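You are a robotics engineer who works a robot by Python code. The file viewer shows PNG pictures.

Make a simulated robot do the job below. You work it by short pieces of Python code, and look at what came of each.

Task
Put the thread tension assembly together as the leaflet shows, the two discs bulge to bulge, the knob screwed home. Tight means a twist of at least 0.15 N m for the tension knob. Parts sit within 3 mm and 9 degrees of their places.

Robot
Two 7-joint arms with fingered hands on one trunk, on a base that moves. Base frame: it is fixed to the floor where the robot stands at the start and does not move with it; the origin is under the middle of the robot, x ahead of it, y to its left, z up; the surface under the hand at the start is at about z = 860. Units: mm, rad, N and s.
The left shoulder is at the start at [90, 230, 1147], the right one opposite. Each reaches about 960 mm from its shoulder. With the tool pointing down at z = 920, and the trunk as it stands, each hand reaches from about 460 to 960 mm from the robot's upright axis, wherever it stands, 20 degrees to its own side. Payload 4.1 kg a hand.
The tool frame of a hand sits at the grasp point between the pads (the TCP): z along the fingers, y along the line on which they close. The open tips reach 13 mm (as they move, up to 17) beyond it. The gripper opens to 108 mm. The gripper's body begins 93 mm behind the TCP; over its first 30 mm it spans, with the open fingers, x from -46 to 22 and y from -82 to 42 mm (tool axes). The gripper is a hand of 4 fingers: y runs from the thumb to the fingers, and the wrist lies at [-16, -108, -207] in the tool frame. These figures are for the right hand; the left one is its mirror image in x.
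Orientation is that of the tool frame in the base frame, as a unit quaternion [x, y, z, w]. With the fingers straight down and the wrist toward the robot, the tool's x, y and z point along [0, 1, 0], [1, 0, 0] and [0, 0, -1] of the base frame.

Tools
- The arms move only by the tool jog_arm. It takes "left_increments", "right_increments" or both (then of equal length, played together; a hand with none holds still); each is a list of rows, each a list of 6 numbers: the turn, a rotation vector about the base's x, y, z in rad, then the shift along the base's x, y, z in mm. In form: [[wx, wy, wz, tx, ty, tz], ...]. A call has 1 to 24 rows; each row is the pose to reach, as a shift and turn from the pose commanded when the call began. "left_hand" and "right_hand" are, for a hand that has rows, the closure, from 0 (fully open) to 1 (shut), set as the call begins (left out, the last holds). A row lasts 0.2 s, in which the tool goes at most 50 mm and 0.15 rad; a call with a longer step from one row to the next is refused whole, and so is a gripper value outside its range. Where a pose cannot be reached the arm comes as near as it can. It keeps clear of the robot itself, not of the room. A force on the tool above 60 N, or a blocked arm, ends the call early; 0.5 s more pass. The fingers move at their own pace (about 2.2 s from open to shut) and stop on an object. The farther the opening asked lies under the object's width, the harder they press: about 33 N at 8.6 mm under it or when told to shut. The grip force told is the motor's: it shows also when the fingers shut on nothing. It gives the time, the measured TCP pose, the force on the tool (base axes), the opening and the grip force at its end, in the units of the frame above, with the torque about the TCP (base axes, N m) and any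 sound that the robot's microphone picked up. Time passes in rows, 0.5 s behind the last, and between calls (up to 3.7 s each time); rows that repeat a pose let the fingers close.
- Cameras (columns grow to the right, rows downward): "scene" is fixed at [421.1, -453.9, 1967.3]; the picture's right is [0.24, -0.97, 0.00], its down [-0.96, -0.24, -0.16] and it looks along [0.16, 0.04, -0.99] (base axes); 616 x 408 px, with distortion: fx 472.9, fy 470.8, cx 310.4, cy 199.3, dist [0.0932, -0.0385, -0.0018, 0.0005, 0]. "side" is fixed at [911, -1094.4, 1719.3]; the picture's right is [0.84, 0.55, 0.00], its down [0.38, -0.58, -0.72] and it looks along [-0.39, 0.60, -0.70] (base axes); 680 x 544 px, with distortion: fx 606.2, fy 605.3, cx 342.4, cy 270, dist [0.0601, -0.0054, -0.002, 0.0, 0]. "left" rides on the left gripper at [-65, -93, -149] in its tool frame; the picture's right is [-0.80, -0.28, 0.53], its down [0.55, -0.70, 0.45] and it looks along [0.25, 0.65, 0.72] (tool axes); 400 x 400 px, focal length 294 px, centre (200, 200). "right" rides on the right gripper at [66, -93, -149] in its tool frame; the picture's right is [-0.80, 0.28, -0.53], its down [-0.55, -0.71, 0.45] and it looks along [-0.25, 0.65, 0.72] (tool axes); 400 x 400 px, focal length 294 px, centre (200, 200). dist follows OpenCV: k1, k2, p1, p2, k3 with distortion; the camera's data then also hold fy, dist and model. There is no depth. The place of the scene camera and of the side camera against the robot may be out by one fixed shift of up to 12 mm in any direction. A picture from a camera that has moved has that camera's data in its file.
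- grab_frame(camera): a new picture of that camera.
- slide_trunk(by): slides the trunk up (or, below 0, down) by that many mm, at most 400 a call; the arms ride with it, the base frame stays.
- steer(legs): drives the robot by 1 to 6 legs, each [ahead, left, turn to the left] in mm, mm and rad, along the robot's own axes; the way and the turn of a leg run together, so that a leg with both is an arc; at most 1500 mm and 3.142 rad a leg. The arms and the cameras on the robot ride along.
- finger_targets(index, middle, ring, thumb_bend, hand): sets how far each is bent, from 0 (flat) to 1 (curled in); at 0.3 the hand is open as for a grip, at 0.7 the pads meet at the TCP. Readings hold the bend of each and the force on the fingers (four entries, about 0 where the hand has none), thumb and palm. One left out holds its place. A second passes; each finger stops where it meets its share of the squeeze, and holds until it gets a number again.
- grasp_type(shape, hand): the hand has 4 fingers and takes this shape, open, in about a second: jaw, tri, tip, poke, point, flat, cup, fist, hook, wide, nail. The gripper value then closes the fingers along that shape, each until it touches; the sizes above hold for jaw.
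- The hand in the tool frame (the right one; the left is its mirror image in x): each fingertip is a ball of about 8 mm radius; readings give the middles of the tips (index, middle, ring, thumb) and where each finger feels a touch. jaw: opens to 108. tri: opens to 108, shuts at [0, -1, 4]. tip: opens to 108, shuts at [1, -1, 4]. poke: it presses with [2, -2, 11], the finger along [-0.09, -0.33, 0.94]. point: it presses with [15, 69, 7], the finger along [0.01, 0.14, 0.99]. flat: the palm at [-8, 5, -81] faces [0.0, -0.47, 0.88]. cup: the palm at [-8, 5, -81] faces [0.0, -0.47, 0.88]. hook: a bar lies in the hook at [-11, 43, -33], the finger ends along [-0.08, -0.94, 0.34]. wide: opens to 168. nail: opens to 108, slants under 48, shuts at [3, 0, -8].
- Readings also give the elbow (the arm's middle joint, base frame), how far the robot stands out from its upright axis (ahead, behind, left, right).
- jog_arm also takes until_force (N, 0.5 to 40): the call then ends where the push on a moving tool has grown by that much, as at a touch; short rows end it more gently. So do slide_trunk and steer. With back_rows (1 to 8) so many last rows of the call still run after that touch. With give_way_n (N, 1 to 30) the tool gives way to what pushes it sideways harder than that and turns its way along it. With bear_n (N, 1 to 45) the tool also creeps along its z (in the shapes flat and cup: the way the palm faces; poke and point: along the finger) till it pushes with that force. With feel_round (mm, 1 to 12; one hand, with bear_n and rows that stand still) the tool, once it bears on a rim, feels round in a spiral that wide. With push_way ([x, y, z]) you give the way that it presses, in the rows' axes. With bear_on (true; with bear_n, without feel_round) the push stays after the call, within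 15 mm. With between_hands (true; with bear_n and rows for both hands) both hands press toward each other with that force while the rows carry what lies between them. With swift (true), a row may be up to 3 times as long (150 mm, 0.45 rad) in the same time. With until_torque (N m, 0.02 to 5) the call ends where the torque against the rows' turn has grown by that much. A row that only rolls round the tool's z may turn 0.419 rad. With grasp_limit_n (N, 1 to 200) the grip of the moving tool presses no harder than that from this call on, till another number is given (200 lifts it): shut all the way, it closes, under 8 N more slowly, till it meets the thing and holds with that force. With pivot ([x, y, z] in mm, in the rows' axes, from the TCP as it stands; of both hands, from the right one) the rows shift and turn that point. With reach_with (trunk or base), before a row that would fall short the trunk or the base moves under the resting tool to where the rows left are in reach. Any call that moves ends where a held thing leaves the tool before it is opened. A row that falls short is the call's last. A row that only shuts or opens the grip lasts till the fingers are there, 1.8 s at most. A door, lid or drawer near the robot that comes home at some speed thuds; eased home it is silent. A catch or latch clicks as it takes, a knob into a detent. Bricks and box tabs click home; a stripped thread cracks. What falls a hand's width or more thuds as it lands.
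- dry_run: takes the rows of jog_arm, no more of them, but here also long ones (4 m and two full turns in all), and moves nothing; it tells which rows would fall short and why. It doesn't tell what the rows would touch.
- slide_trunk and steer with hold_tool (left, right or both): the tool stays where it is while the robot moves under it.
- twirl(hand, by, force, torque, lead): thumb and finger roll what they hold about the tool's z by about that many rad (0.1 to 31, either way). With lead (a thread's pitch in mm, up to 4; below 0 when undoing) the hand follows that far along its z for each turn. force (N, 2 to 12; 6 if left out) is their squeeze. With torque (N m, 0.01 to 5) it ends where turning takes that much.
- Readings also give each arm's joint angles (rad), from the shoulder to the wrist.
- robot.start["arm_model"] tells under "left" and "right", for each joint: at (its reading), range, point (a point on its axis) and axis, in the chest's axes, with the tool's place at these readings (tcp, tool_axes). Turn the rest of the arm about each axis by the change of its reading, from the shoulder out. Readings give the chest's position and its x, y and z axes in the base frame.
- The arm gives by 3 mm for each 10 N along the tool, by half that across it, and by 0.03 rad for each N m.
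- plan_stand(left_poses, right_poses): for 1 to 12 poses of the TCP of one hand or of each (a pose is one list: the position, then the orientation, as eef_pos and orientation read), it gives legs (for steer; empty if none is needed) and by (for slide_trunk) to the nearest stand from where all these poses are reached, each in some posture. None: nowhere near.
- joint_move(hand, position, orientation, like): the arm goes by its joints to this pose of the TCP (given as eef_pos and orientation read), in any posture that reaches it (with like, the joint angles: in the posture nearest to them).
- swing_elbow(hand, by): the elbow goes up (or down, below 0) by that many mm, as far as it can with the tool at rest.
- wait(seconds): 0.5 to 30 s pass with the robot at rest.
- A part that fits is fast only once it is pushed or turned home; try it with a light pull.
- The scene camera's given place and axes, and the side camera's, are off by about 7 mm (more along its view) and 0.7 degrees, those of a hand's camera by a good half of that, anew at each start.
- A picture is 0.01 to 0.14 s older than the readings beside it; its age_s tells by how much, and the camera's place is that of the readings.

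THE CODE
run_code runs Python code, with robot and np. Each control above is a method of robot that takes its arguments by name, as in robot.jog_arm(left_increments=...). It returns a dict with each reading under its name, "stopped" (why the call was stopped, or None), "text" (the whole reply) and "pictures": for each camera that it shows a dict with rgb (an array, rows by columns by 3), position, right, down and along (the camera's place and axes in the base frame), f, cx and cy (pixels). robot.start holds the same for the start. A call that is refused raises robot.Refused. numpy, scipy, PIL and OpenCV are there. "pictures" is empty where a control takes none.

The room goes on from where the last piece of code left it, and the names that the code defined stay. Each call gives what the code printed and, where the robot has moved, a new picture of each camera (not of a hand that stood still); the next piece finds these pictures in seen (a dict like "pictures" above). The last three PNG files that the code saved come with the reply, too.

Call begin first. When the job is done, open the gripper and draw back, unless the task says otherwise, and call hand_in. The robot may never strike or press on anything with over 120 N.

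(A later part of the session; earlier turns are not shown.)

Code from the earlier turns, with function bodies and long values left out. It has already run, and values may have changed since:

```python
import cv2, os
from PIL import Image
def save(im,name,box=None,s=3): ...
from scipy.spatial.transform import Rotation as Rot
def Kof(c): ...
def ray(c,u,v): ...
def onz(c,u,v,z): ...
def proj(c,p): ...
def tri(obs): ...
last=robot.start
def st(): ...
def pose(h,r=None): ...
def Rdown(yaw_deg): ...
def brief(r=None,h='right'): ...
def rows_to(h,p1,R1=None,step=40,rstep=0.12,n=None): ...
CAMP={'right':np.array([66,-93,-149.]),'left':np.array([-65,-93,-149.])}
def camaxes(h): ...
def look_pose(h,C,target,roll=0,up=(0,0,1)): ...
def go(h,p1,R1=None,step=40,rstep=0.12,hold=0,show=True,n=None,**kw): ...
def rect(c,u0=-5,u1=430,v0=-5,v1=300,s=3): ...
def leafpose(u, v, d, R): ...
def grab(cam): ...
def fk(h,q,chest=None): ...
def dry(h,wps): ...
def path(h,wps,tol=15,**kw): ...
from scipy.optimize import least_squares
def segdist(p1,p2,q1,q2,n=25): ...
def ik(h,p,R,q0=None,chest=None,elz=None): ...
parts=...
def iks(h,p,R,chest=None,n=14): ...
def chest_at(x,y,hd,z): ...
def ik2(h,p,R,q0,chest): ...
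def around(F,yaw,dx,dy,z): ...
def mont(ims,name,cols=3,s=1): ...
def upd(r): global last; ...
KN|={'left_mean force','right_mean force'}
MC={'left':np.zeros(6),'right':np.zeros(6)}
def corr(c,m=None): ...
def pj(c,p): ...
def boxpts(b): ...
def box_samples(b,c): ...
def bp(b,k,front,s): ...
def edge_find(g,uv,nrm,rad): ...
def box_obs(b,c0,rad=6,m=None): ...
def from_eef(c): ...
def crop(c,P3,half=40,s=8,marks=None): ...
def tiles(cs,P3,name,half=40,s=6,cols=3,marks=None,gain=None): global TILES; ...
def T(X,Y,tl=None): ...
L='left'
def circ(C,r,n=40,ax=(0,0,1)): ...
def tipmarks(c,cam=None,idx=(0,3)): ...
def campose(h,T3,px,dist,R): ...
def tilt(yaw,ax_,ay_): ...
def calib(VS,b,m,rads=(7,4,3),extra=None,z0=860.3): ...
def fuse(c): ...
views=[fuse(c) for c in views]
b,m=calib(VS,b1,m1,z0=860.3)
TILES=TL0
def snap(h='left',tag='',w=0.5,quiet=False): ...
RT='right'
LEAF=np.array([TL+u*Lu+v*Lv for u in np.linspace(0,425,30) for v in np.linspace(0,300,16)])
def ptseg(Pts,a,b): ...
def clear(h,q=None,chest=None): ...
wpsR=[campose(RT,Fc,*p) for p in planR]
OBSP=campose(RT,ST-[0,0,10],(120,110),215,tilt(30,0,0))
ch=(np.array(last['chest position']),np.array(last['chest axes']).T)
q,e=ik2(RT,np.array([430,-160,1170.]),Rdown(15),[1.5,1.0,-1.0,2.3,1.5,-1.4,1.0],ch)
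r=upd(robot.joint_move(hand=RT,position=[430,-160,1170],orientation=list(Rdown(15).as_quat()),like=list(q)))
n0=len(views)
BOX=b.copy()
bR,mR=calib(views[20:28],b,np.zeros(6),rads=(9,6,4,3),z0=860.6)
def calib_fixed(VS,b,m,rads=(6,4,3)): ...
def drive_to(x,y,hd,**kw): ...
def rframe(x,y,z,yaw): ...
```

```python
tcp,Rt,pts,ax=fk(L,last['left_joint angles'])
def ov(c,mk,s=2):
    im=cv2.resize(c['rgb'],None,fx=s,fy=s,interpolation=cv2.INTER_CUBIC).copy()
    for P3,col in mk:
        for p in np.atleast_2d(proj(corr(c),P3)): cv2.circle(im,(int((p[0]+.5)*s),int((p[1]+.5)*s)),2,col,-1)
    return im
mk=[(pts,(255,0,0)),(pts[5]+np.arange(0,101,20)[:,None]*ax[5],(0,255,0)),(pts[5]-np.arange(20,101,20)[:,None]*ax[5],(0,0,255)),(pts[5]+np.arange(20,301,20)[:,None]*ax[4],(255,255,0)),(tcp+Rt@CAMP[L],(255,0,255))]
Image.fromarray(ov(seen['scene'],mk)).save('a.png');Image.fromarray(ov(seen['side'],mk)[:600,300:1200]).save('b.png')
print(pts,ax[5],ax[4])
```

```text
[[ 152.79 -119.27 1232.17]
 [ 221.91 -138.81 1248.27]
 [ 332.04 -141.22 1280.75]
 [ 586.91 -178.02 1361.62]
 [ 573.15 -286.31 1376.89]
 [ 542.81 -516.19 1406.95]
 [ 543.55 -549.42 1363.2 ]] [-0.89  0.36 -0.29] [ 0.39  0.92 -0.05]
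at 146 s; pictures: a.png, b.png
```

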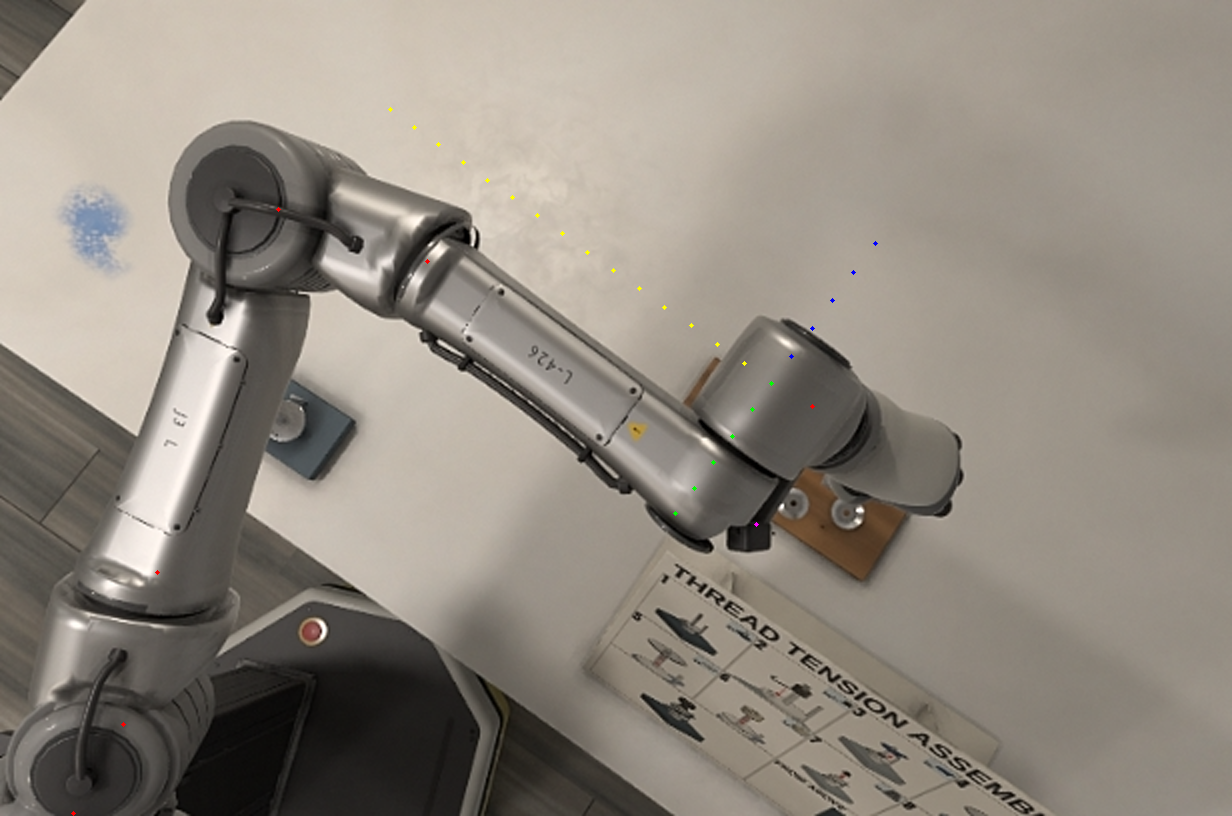

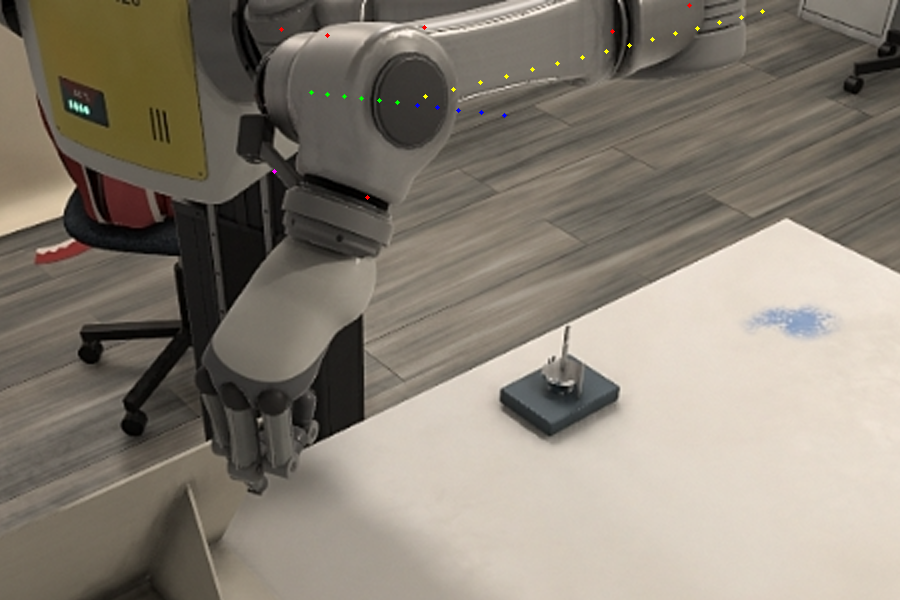

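```python
def clear(h,q=None,chest=None):
    q=q if q is not None else last[h+'_joint angles']
    tcp,Rt,pts,ax=fk(h,q,chest);cam=tcp+Rt@(CAMP[h]*[1.05,1.1,1.08])
    sg=1 if h=='left' else -1
    segs=[(pts[1],pts[3],70),(pts[4],pts[5]+sg*75*ax[5],42),(pts[5]-sg*20*ax[5],pts[5]+sg*85*ax[5],48),(pts[5],tcp+Rt@[0,10,-60],50),(pts[5],cam,25)]
    return np.round([ptseg(LEAF,a,b_)-r for a,b_,r in segs])
def chnow(): return (np.array(last['chest position']),np.array(last['chest axes']).T)
ch=chnow()
for nm,xy in parts.items():
    for yaw in (-50,-75,-100):
        o=[]
        for q0 in ([1.1,1.3,-1.5,1.3,-1.9,0.6,-2.3],[1.1,1.4,-1.4,1.6,1.4,-0.6,0.4]):
            q,e=ik2(L,np.array([*xy,885.]),Rdown(yaw),q0,ch);o.append(f'{e:.0f} {clear(L,q).min():.0f} {q}')
        print(nm,yaw,' | '.join(o))
```

```text
check -50 0 51 [ 1.06  1.55 -1.49  1.51 -2.1   0.75 -1.87] | 0 47 [ 0.72  1.55 -1.27  1.82  0.66 -0.87  1.65]
check -75 0 81 [ 0.96  1.59 -1.5   1.42 -1.63  0.4  -2.69] | 0 78 [ 0.66  1.59 -1.24  1.77  0.78 -0.52  1.17]
check -100 45 73 [ 1.23  1.6  -1.89  1.48 -1.58  0.19 -2.97] | 0 68 [ 0.9   1.61 -1.46  1.69  1.54 -0.32  0.15]
blue -50 0 32 [ 0.97  1.76 -1.5   1.87 -2.3   0.76 -1.62] | 0 32 [ 0.63  1.77 -1.41  2.11  0.4  -0.82  1.95]
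blue -75 0 68 [ 0.96  1.81 -1.59  1.76 -2.    0.34 -2.29] | 0 68 [ 0.48  1.82 -1.31  2.01  0.28 -0.4   1.68]
blue -100 31 99 [ 1.69  1.74 -2.54  1.71 -1.6   0.01 -2.97] | 0 118 [ 0.54  1.83 -1.34  1.96  0.85 -0.12  0.78]
d1 -50 0 3 [ 1.08  1.5  -1.46  1.65 -2.21  0.9  -1.71] | 0 -3 [ 0.74  1.48 -1.26  1.93  0.61 -1.03  1.74]
d1 -75 0 30 [ 1.06  1.56 -1.52  1.57 -1.96  0.52 -2.31] | 0 32 [ 0.66  1.55 -1.2   1.89  0.65 -0.67  1.32]
d1 -100 25 38 [ 1.15  1.57 -1.74  1.54 -1.57  0.28 -2.97] | 0 40 [ 0.82  1.59 -1.38  1.82  1.08 -0.37  0.61]
d2 -50 0 24 [ 1.14  1.37 -1.48  1.42 -2.12  0.87 -1.83] | 0 11 [ 0.84  1.36 -1.28  1.73  0.69 -1.02  1.63]
d2 -75 0 50 [ 1.08  1.43 -1.5   1.35 -1.79  0.53 -2.5 ] | 0 34 [ 0.79  1.42 -1.24  1.71  0.79 -0.69  1.17]
d2 -100 34 50 [ 1.14  1.45 -1.66  1.38 -1.57  0.34 -2.97] | 0 42 [ 0.96  1.46 -1.43  1.63  1.32 -0.42  0.4 ]
cream -50 0 86 [ 0.99  1.7  -1.52  1.6  -2.1   0.63 -1.88] | 0 86 [ 0.62  1.71 -1.33  1.9   0.57 -0.71  1.75]
cream -75 0 104 [ 0.81  1.73 -1.48  1.49 -1.41  0.27 -2.93] | 0 104 [ 0.49  1.74 -1.22  1.82  0.66 -0.35  1.28]
cream -100 51 110 [ 1.54  1.68 -2.37  1.56 -1.58  0.01 -2.97] | 0 105 [ 0.8   1.74 -1.42  1.74  1.81 -0.27 -0.15]
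cone -50 0 64 [ 1.16  1.27 -1.5   1.14 -1.96  0.78 -2.06] | 0 37 [ 0.93  1.27 -1.32  1.49  0.79 -0.94  1.48]
cone -75 0 94 [ 1.01  1.31 -1.36  1.07 -1.57  0.56 -2.84] | 0 56 [ 0.92  1.33 -1.33  1.47  0.98 -0.62  0.97]
cone -100 52 73 [ 1.16  1.36 -1.67  1.21 -1.57  0.34 -2.97] | 0 75 [ 0.98  1.32 -1.33  1.34  1.63 -0.52  0.02]
knob -50 0 15 [ 1.03  1.6  -1.46  1.72 -2.23  0.84 -1.69] | 0 17 [ 0.68  1.59 -1.28  2.    0.56 -0.95  1.79]
knob -75 0 40 [ 1.02  1.66 -1.54  1.63 -1.94  0.45 -2.33] | 0 40 [ 0.57  1.65 -1.2   1.94  0.58 -0.58  1.38]
knob -100 28 50 [ 1.27  1.65 -1.94  1.61 -1.58  0.18 -2.97] | 0 73 [ 0.77  1.68 -1.41  1.88  1.08 -0.28  0.6 ]
at 146 s; pictures: none, as the robot has not moved
```

```python
def predict(h,p,R):
    q,e=ik2(h,np.array(p,float),R,last[h+'_joint angles'],chnow());return clear(h,q).min(),e
def safe(h,wps,minc=22,seg=120,show=False,**kw):
    for p,R in wps:
        p0,R0=pose(h);p=np.array(p,float)
        if R is None: R=R0
        w=(R*R0.inv()).as_rotvec()
        n=int(max(1,np.ceil(np.linalg.norm(p-p0)/seg),np.ceil(np.linalg.norm(w)/0.5)))
        for i in range(1,n+1):
            pi=p0+(p-p0)*i/n;Ri=Rot.from_rotvec(w*i/n)*R0
            cl,e=predict(h,pi,Ri)
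            if cl<minc: print('NOT GOING: clearance',cl,'at',pi);return False
            if not path(h,[(pi,Ri)],show=False,**kw): return False
    if show: brief(h=h)
    print('   clear',clear(h).min(),'q',last[h+'_joint angles'])
    return True
n0=len(views)
for p,yaw in [([610,-470,1030],-90),([610,-520,965],-80),([610,-570,950],-100),([590,-640,950],-90),([640,-640,950],-125)]:
    if not safe(L,[(p,Rdown(yaw))]): break
    snap(tag='tray')
mont([v['rgb'][40:400,160:400] for v in views[n0:]],'a.png',3,2)
```

```text
clear 131.0 q [1.016, 2.157, -1.513, 2.128, 1.585, -0.387, 0.278]
28 left tray tcp [ 610.1  -470.66 1028.79] reading-fused [ 0.6  -0.04  0.71]
   clear 93.0 q [0.956, 1.974, -1.63, 2.033, 0.911, -0.318, 1.014]
29 left tray tcp [ 610.83 -519.41  968.37] reading-fused [-0.33 -0.09  0.03]
   clear 91.0 q [1.031, 1.817, -1.545, 1.822, 1.77, -0.358, -0.052]
30 left tray tcp [ 610.38 -570.55  947.17] reading-fused [ 0.62 -0.05 -0.57]
   clear 52.0 q [1.112, 1.679, -1.604, 1.766, 1.311, -0.407, 0.56]
31 left tray tcp [ 588.79 -639.96  949.56] reading-fused [ 0.71  0.56 -0.06]
   clear 187.0 q [1.021, 1.532, -1.307, 1.196, 2.381, -0.885, -1.054]
32 left tray tcp [ 641.48 -638.56  946.6 ] reading-fused [ 0.42 -0.34  0.  ]
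at 157 s; pictures: scene, left, side, a.png
```

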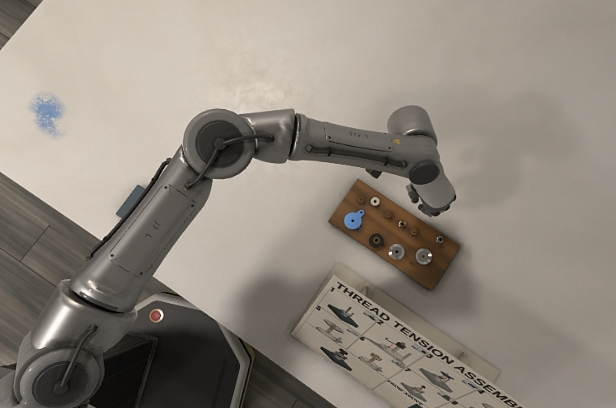

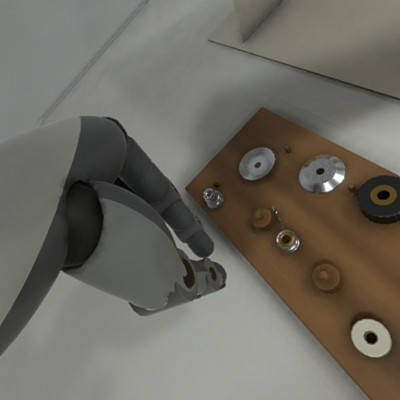

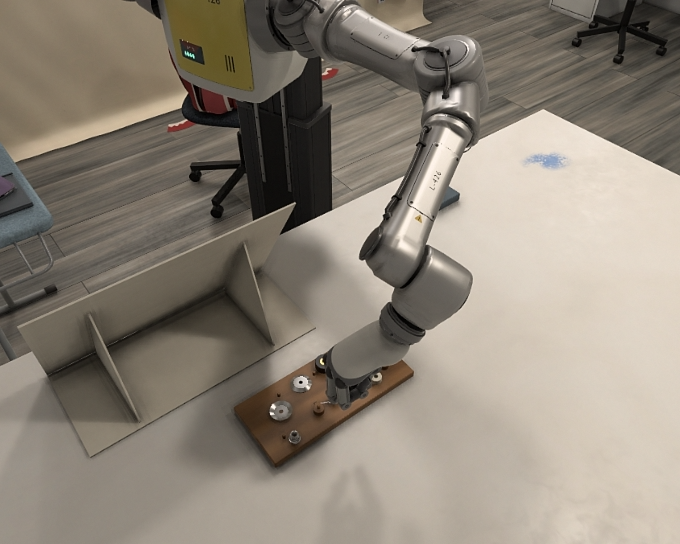

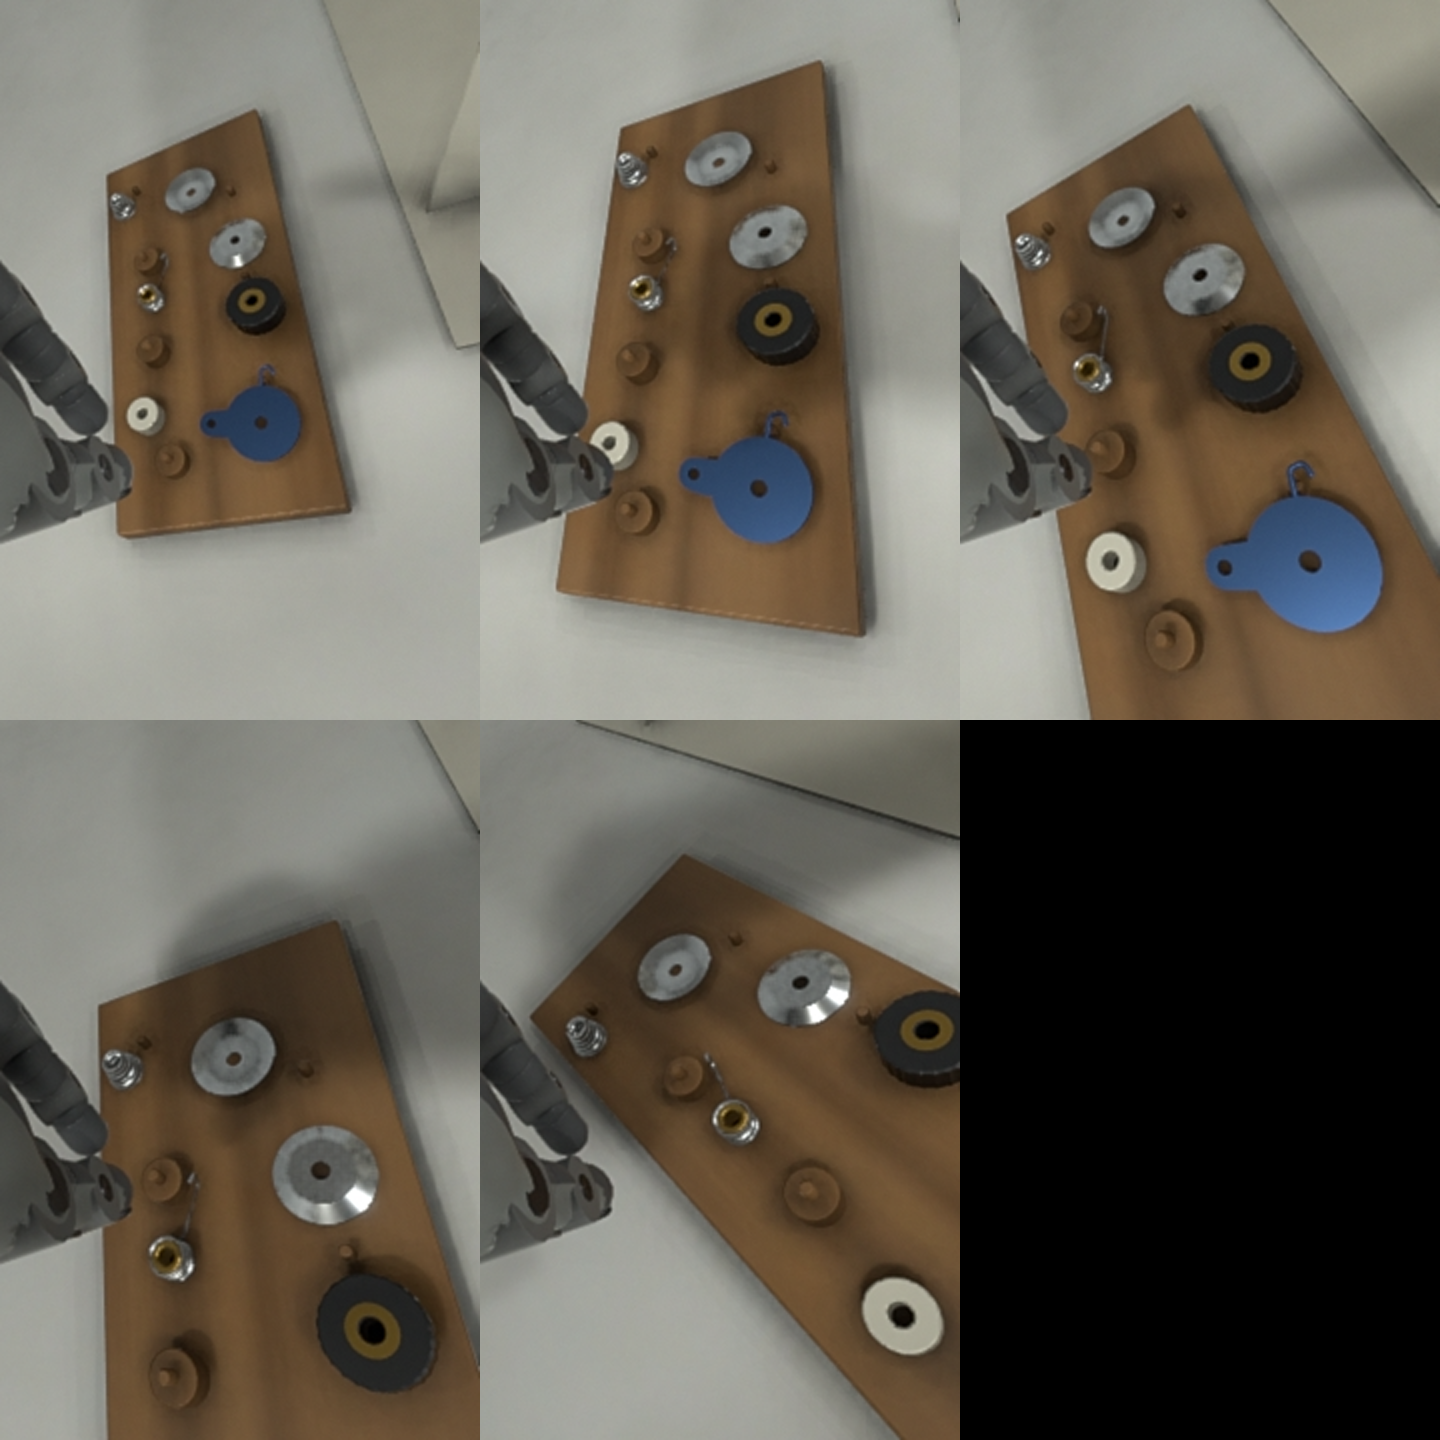

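```python
TV=views[28:33]
def M5(X,Y):
    i=int(Y//720)*3+int(X//480);return corr(TV[i]),160+(X%480+.5)/2-.5,40+(Y%720+.5)/2-.5
for nm,o in {'check':[(146,294),(641,289),(1086,369),(166,1257),(733,1117)],'blue':[(261,422),(759,488),(1309,561)],'lug':[(211,423),(695,473),(1225,567)],
 'd1':[(235,240),(765,232),(1200,274),(320,1170),(801,983)],'d2':[(190,192),(719,162),(1123,220),(234,1058),(676,969)],'cream':[(142,413),(609,443),(1110,561),(901,1316)],
 'knob':[(252,300),(773,319),(1250,360),(372,1329),(927,1029)],'cone':[(118,201),(625,160),(1025,243),(114,1061),(580,1027)],
 'trayc1':[(256,110),(822,61),(1189,104),(337,920),(684,854)],'trayc2':[(107,175),(621,129),(1007,216),(99,1005),(530,1016)],'trayc3':[(120,535),(557,590)],'trayc4':[(347,509),(861,632)]}.items():
    p,e=tri([M5(*a) for a in o]);parts[nm]=p;print(nm,p,e)
tiles(TV[1:],parts['check']+[-8,-12,-5],'a.png',36,10,2)
TLc=TILES
tiles(TV[:3],parts['blue']+[3,-6,0],'b.png',50,5,3)
TLb=TILES
```

```text
check [ 598.19 -622.67  884.78] [0.5, 0.8, 0.7, 0.4, 0.6]
blue [ 577.67 -514.6   871.28] [0.3, 0.3, 0.3]
lug [ 602.06 -529.67  869.37] [0.5, 0.4, 0.4]
d1 [ 533.71 -626.08  876.53] [0.9, 1.3, 1.1, 0.9, 0.9]
d2 [ 538.87 -686.39  874.22] [0.6, 1.1, 0.5, 0.5, 0.5]
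cream [ 634.   -551.78  881.2 ] [0.3, 0.7, 0.5, 0.9]
knob [ 545.92 -574.55  885.95] [0.9, 1.0, 0.9, 0.8, 0.6]
cone [ 584.74 -711.66  886.51] [1.6, 2.0, 0.7, 0.6, 1.0]
trayc1 [ 468.81 -721.68  869.17] [1.3, 1.2, 1.0, 0.6, 0.4]
trayc2 [ 584.44 -761.83  870.53] [0.6, 0.9, 0.3, 0.5, 0.2]
trayc3 [ 679.97 -500.79  866.46] [0.8, 0.8]
trayc4 [ 564.52 -460.91  853.2 ] [0.5, 0.5]
at 157 s; pictures: a.png, b.png
```

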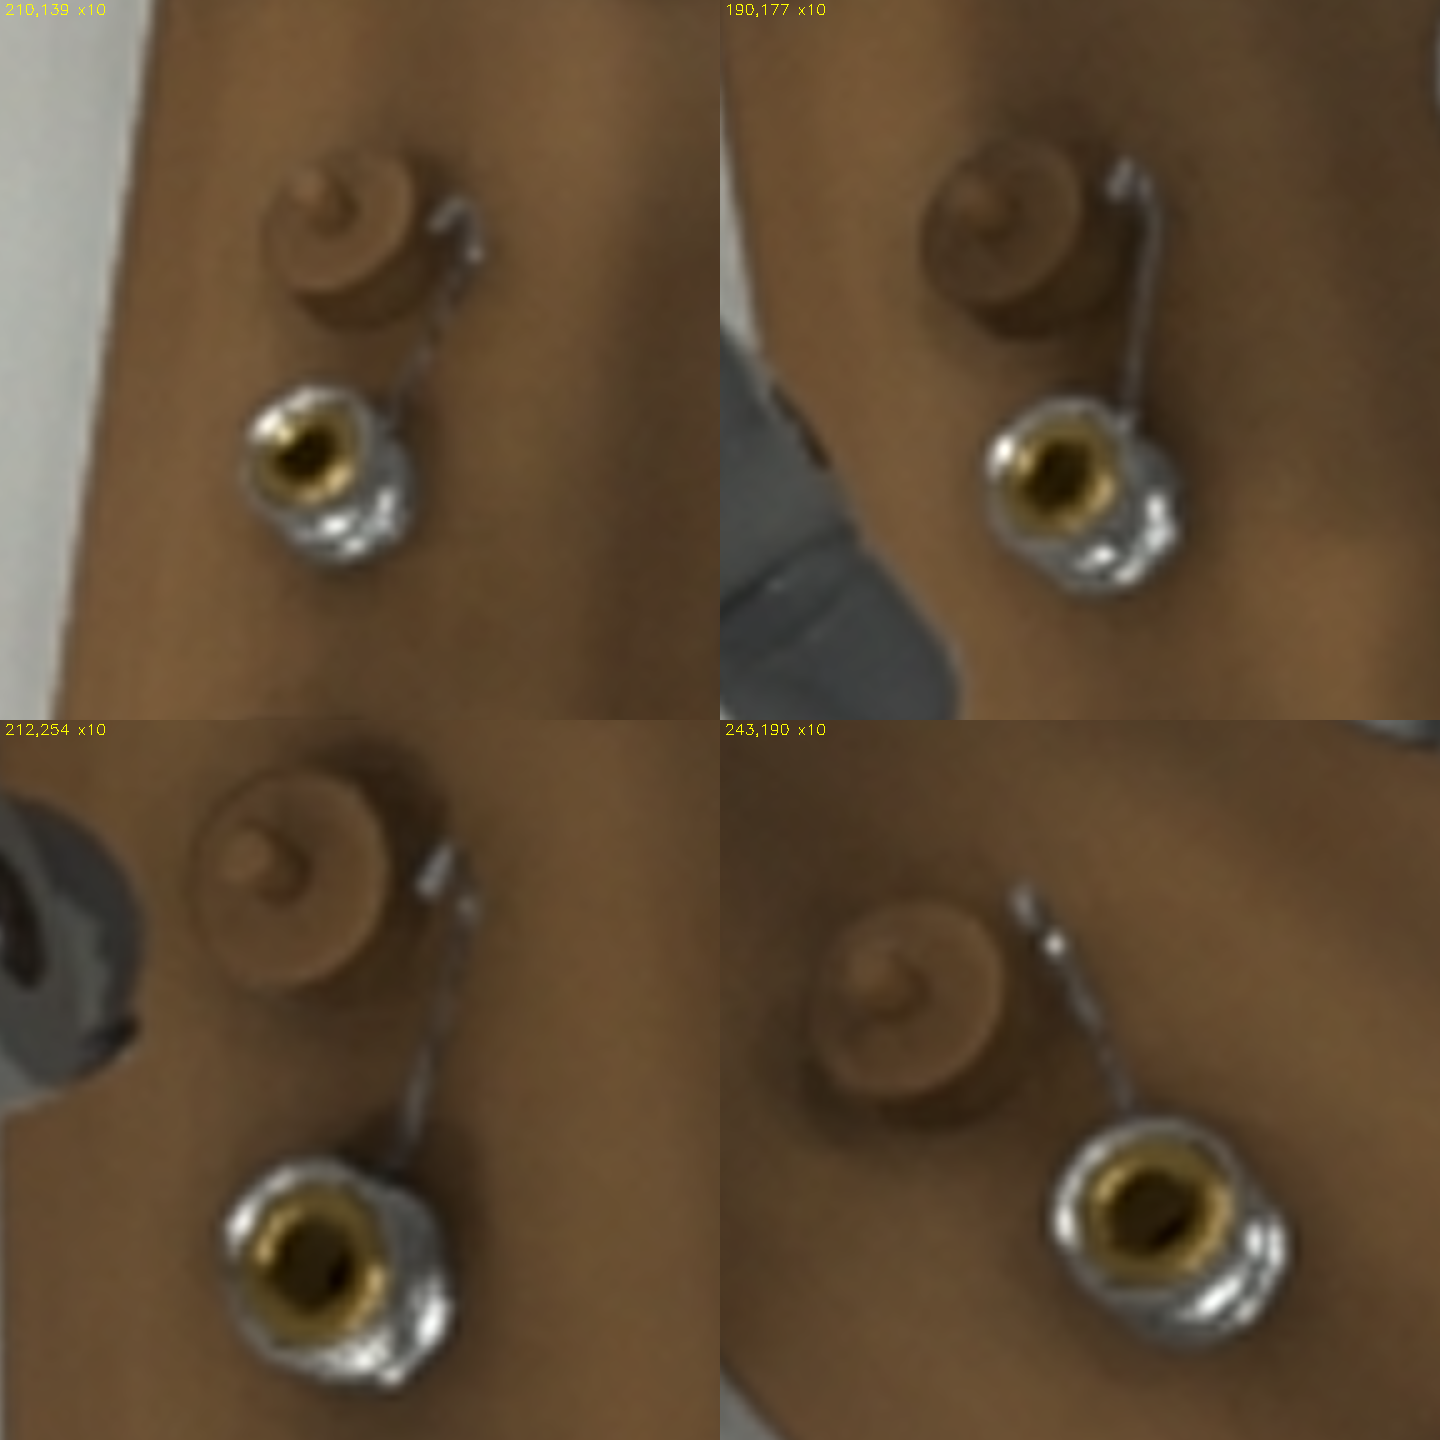

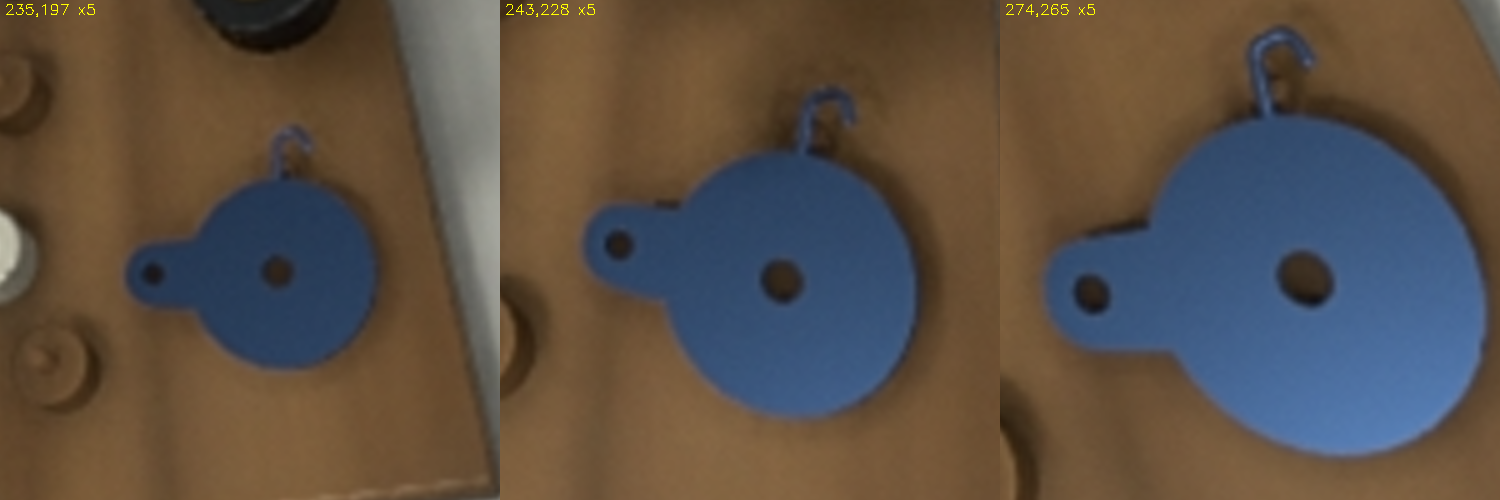

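```python
TILES=TLc
top,e=tri([T(305,452),T(1058,472),T(310,1258),T(1152,1210)]);print('top',top,e)
print('root',tri([T(392,410),T(1128,415),T(400,1165),T(1130,1105)]))
print('end',tri([T(476,255),T(1153,212),T(468,908),T(1053,944)]))
print('hooktop',tri([T(462,205),T(1128,165),T(447,852),T(1022,892)]))
print('peg top',tri([T(308,188),T(975,192),T(247,853),T(868,968)]))
print('ped top',tri([T(338,222),T(1000,222),T(288,880),T(908,997)]))
for pair in [((392,410),(476,255)),((1128,415),(1153,212)),((400,1165),(468,908)),((1130,1105),(1053,944))]:
    a=onz(*T(*pair[0]),873);b_=onz(*T(*pair[1]),873);print(a,b_,np.degrees(np.arctan2(*(b_-a)[1::-1])),np.degrees(np.arctan2(*(b_-top)[1::-1])))
for l,r_ in [((222,1258),(392,1258)),((1053,1210),(1248,1215))]: print('dia',np.linalg.norm(onz(*T(*l),top[2])-onz(*T(*r_),top[2])))
print('hole',np.linalg.norm(onz(*T(270,1258),top[2])-onz(*T(355,1258),top[2])))
TILES=TLb
print('blue dia',np.linalg.norm(onz(*T(1150,240),873)-onz(*T(1484,320),873)),'hole',np.linalg.norm(onz(*T(1277,275),873)-onz(*T(1334,283),873)),'lug hole',np.linalg.norm(onz(*T(1074,291),873)-onz(*T(1110,297),873)))
print('peg2',tri([M5(149,345),M5(628,358),M5(1100,449),M5(166,1378),M5(808,1190)]))
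tiles(TV[1:],np.array([598,-622,880.]),'a.png',20,14,2,marks=[circ(top,6.8),circ(top-[0,0,12],6.8)])
```

```text
top [ 598.05 -623.42  884.35] [0.7, 0.9, 0.5, 1.1]
root (array([ 590.34, -629.52,  877.52]), [0.8, 0.9, 1.3, 1.7])
end (array([ 577.59, -646.04,  874.04]), [0.9, 1.2, 1.2, 1.0])
hooktop (array([ 575.95, -648.03,  879.66]), [0.8, 0.9, 0.8, 0.9])
peg top (array([ 588.66, -652.75,  887.41]), [0.8, 1.3, 0.9, 0.8])
ped top (array([ 588.45, -651.78,  881.92]), [0.8, 0.6, 0.6, 0.9])
[ 590.64 -633.16  873.  ] [ 576.88 -647.08  873.  ] -134.68285742094335 -131.82386086168765
[ 590.61 -631.74  873.  ] [ 576.74 -647.84  873.  ] -130.75591972501343 -131.10878411125032
[ 592.65 -630.29  873.  ] [ 578.7  -645.71  873.  ] -132.13530487338159 -130.96000063523593
[ 589.18 -633.63  873.  ] [ 578.33 -646.43  873.  ] -130.2757074756371 -130.58760749640422
dia 13.929403368209316
dia 14.995756354241617
hole 6.948875457577931
blue dia 40.4078819644122 hole 6.887118469353368 lug hole 5.029448363761564
peg2 (array([ 612.28, -586.37,  887.57]), [1.6, 0.2, 0.8, 1.3, 0.5])
at 157 s; pictures: a.png
```

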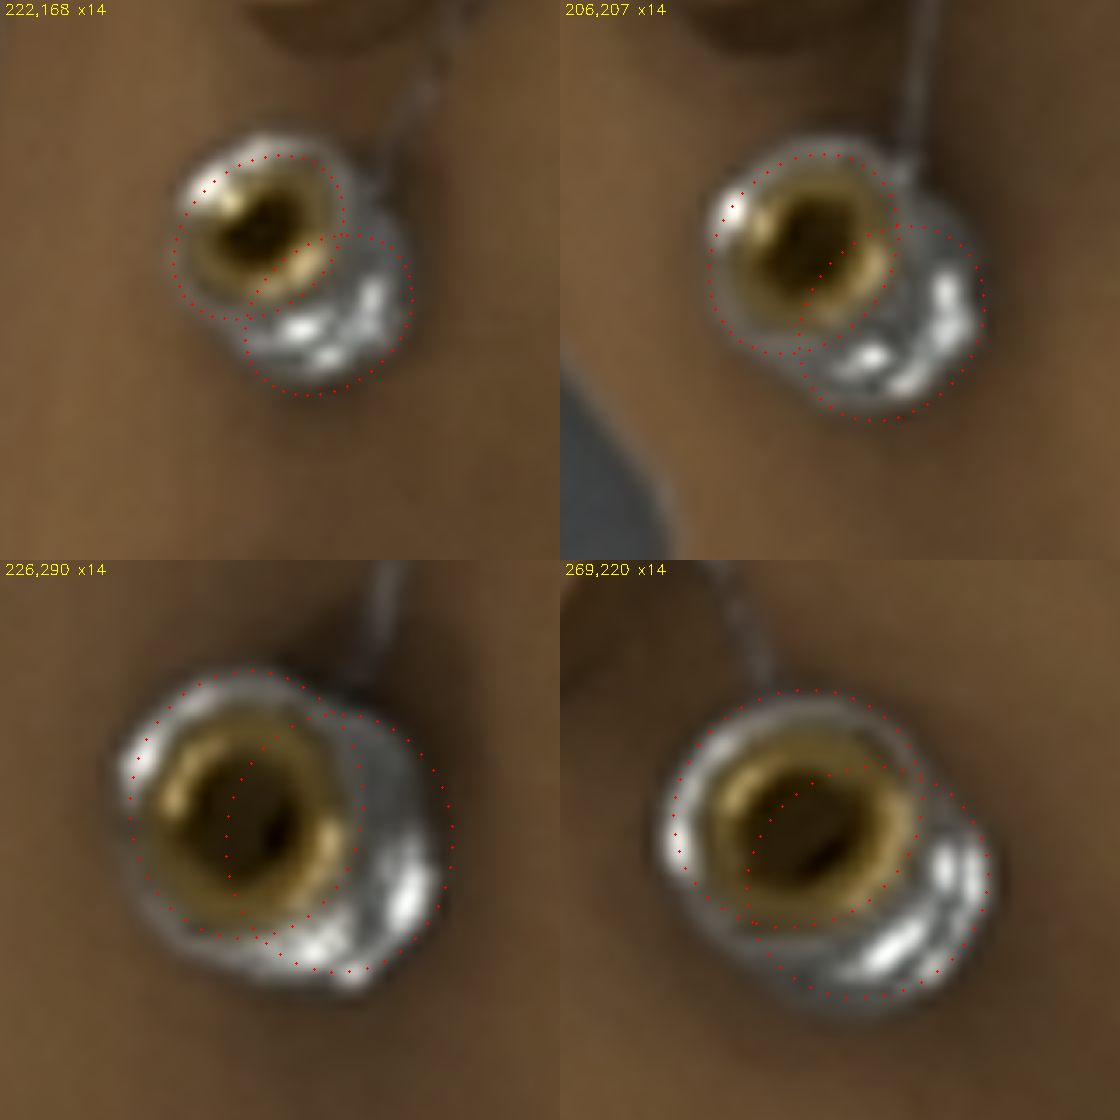

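```python
def nudge(h,d,w=(0,0,0),n=None,hold=1,step=10,**kw):
    d=np.array(d,float);w=np.array(w,float)
    n=n or int(max(1,np.ceil(np.linalg.norm(d)/step),np.ceil(np.linalg.norm(w)/0.1)))
    rows=[list(np.r_[w*(i+1)/n,d*(i+1)/n]) for i in range(n)];rows+=[rows[-1]]*hold
    return upd(robot.jog_arm(**{h+'_increments':rows},**kw))
def grip(h,cl,n=3,**kw):
    r=upd(robot.jog_arm(**{h+'_increments':[[0]*6]*n,h+'_hand':cl},**kw))
    print('   grip',cl,'open',r[h+'_opening'],'gf',r[h+'_gripper_force'],'ff',r[h+'_finger forces'],'tips',r[h+'_fingertips'][0],r[h+'_fingertips'][3],'F',r[h+'_force']);return r
CK=np.array([598.0,-623.3,884.3]);YW=-57
safe(L,[([620,-620,950],Rdown(-80)),(CK*[1,1,0]+Rdown(YW).apply([0.3,1,0])+[0,0,915],Rdown(YW))])
grip(L,0.73)
c=snap(tag='check');print(last['left_elbow'])
Image.fromarray(crop(c,CK,60,8,[circ(CK,7.1)]+tipmarks(c))).save('a.png')
print('part in tool',c['R'].inv().apply(CK-c['tcp']))
```

```text
clear 54.0 q [1.009, 1.648, -1.613, 1.847, 0.703, -0.7, 1.593]
   grip 0.73 open 26.7 gf 0.1 ff [0.0, 0.0, 0.0, 0.0, 0.1, 0.1] tips [0.2, 21.8, 3.7] [1.5, -22.6, 4.1] F [0.9, -0.7, 0.1]
33 left check tcp [ 598.2  -622.57  916.28] reading-fused [-0.1   0.07 -0.18]
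[589.1, -224.9, 1291.1]
part in tool [-0.7   0.51 31.98]
at 163 s; pictures: scene, left, side, a.png
```

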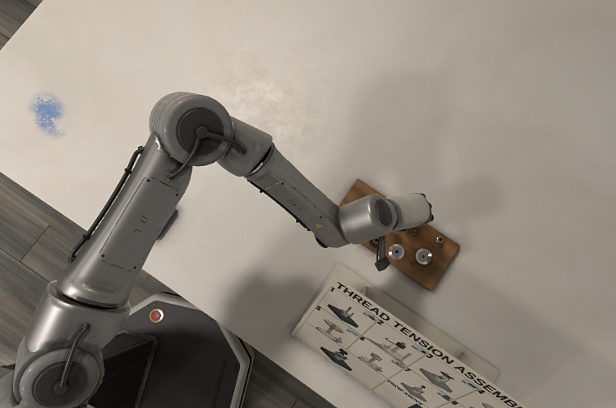

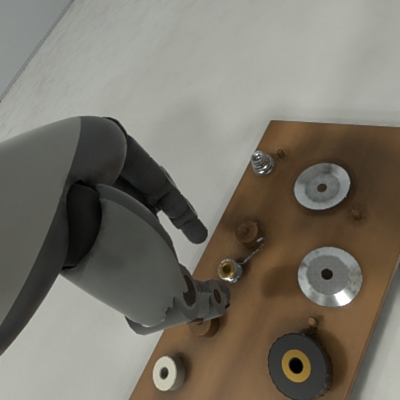

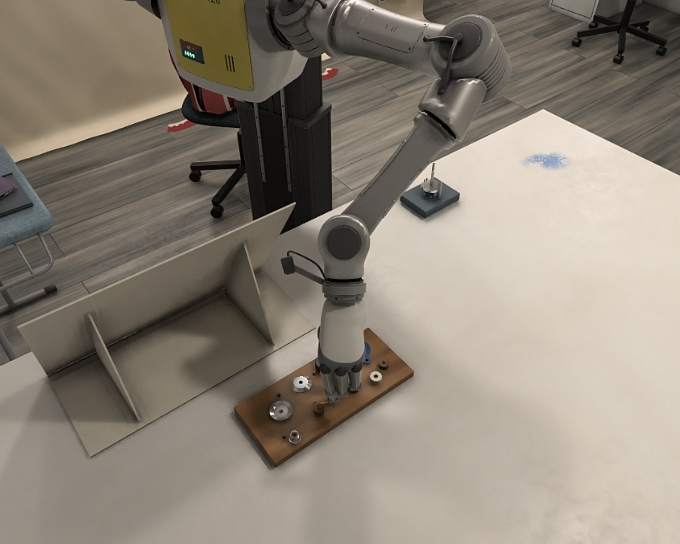

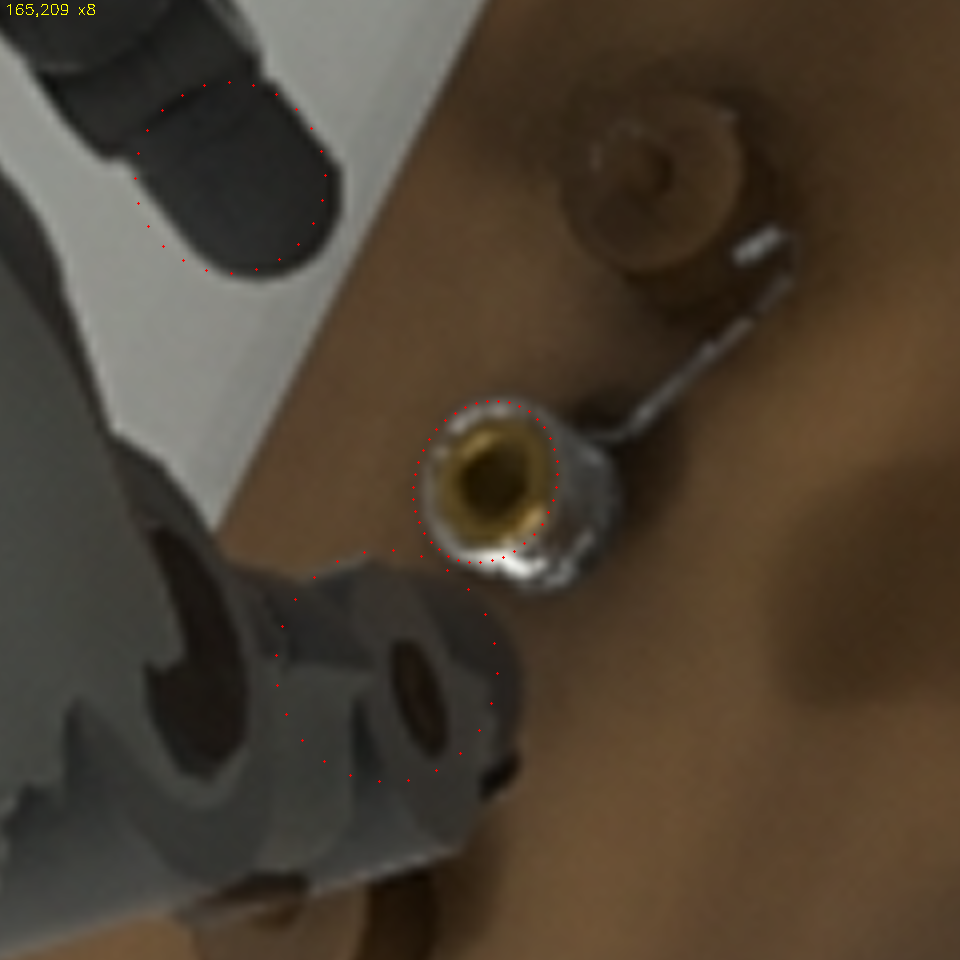

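```python
Rn=pose(L)[1]
nudge(L,Rn.apply([-0.9,1.0,0])+[0,0,-22],until_force=3);brief(h=L)
nudge(L,[0,0,-14],step=1.5,until_force=1.5,hold=0);brief(h=L)
nudge(L,[0,0,0.7])
c=snap(tag='check');print(last['left_mean force'],clear(L))
Image.fromarray(crop(c,CK,60,8,[circ(CK,7.1)]+tipmarks(c))).save('a.png')
print('part in tool',c['R'].inv().apply(CK-c['tcp']))
```

```text
t=165.2 stop=None p=[ 598.7 -623.5  894. ] yaw=-56.9 z=[0.003, 0.003, -1.0] F=[-0.7, -0.4, 0.9] T=[0.01, 0.02, -0.05] open=26.7 gf=0.1 ff=[0.0, 0.0, 0.0, 0.0, 0.1, 0.0] elbow=[588.0, -231.9, 1277.5]
   >> left_touch: [[-2.5, 23.8, 13.9], -, -, -]
   >> stopped in row 7 (left hand): the force on the tool changed by as much as was asked; the commanded pose now lies on the row's line, as far along as the tool got
t=167.1 stop=stopped in row 7 (left hand): the force on the tool changed by as much as was asked; the commanded pose now lies on the row's line, as far along as the tool got p=[ 599.3 -625.7  887.5] yaw=-56.9 z=[0.003, 0.003, -1.0] F=[0.6, -0.1, 0.3] T=[0.01, 0.01, -0.01] open=30.1 gf=0.1 ff=[0.6, 0.0, 0.1, 0.0, 0.0, 0.1] elbow=[588.4, -232.4, 1273.4]
34 left check tcp [ 597.58 -624.47  888.  ] reading-fused [0.02 0.07 0.2 ]
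[0.38, 0.13, 0.5] [255.  77.  69.  76.  80.]
part in tool [ 0.97 -0.75  3.71]
at 168 s; pictures: scene, left, side, a.png
```

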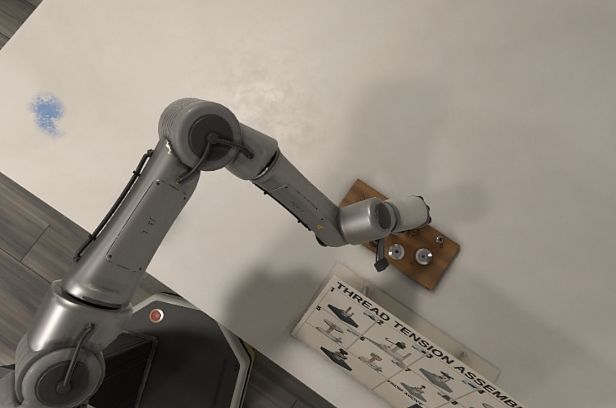

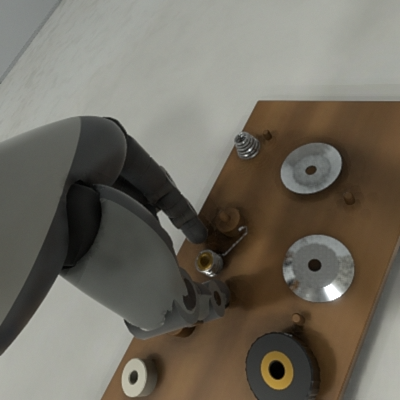

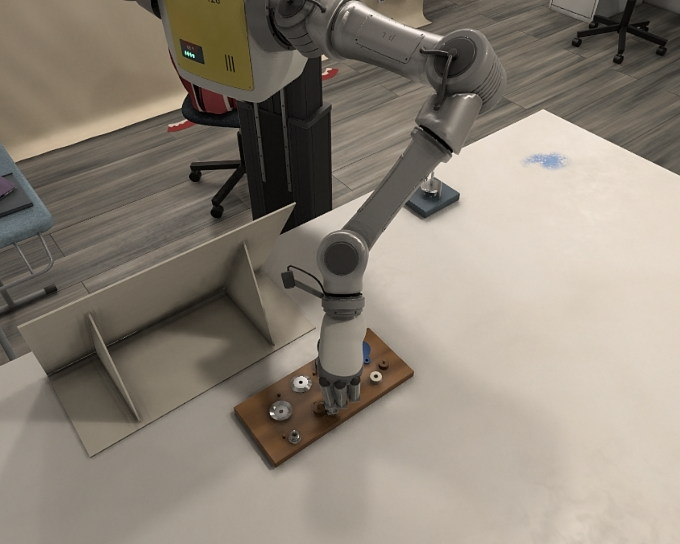

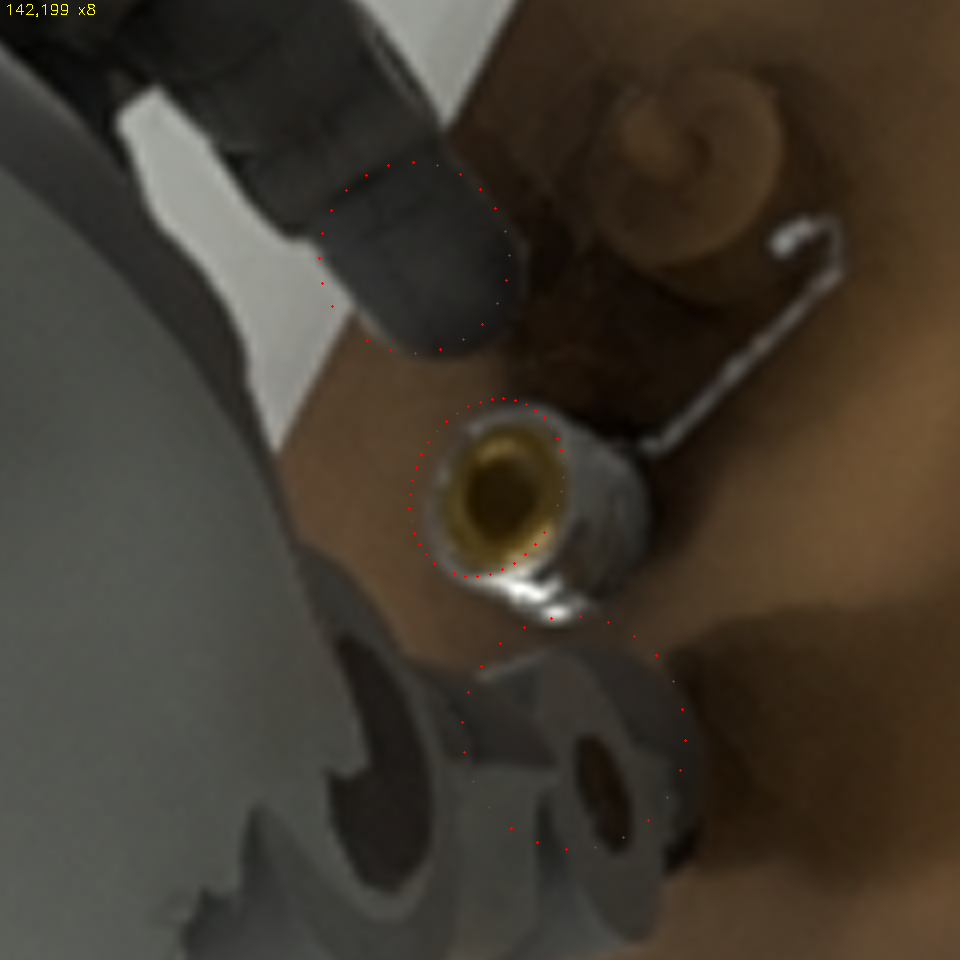

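```python
KN|={'left_touch','right_touch'}
grip(L,1.0,n=8,grasp_limit_n=6);print(last.get('left_touch'))
c1=snap(tag='check')
nudge(L,[0,0,25],step=6);brief(h=L);print(last.get('left_touch'),last['left_fingertips'])
c2=snap(tag='check held')
mont([crop(c,c['tcp']+[0,0,-5],45,8) for c in (c1,c2)],'a.png',2)
```

```text
grip 1.0 open 10.4 gf 5.7 ff [5.9, 0.0, 0.0, 0.1, 6.0, 0.1] tips [-2.4, 12.3, 4.6] [0.0, -14.9, 3.1] F [0.4, 0.0, 0.1]
[[-1.0, 5.6, 3.7], None, None, [-0.6, -7.8, 2.6]]
35 left check tcp [ 598.08 -624.52  887.9 ] reading-fused [0.02 0.02 0.2 ]
t=172.5 stop=None p=[ 597.4 -623.7  913.9] yaw=-56.9 z=[0.003, 0.003, -1.0] F=[0.4, -1.1, -0.1] T=[-0.02, -0.02, -0.03] open=10.4 gf=6.0 ff=[6.0, 0.0, 0.0, 0.1, 5.9, 0.1] elbow=[590.4, -224.5, 1286.2]
[[-1.7, 5.7, 3.6], None, None, [-1.4, -7.6, 3.5]] [[-2.4, 12.3, 4.6], [8.4, -3.0, -62.6], [27.6, -5.0, -70.1], [0.0, -14.9, 3.1]]
36 left check held tcp [ 598.59 -623.85  912.94] reading-fused [-1.19  0.05  0.96]
at 173 s; pictures: scene, left, side, a.png
```

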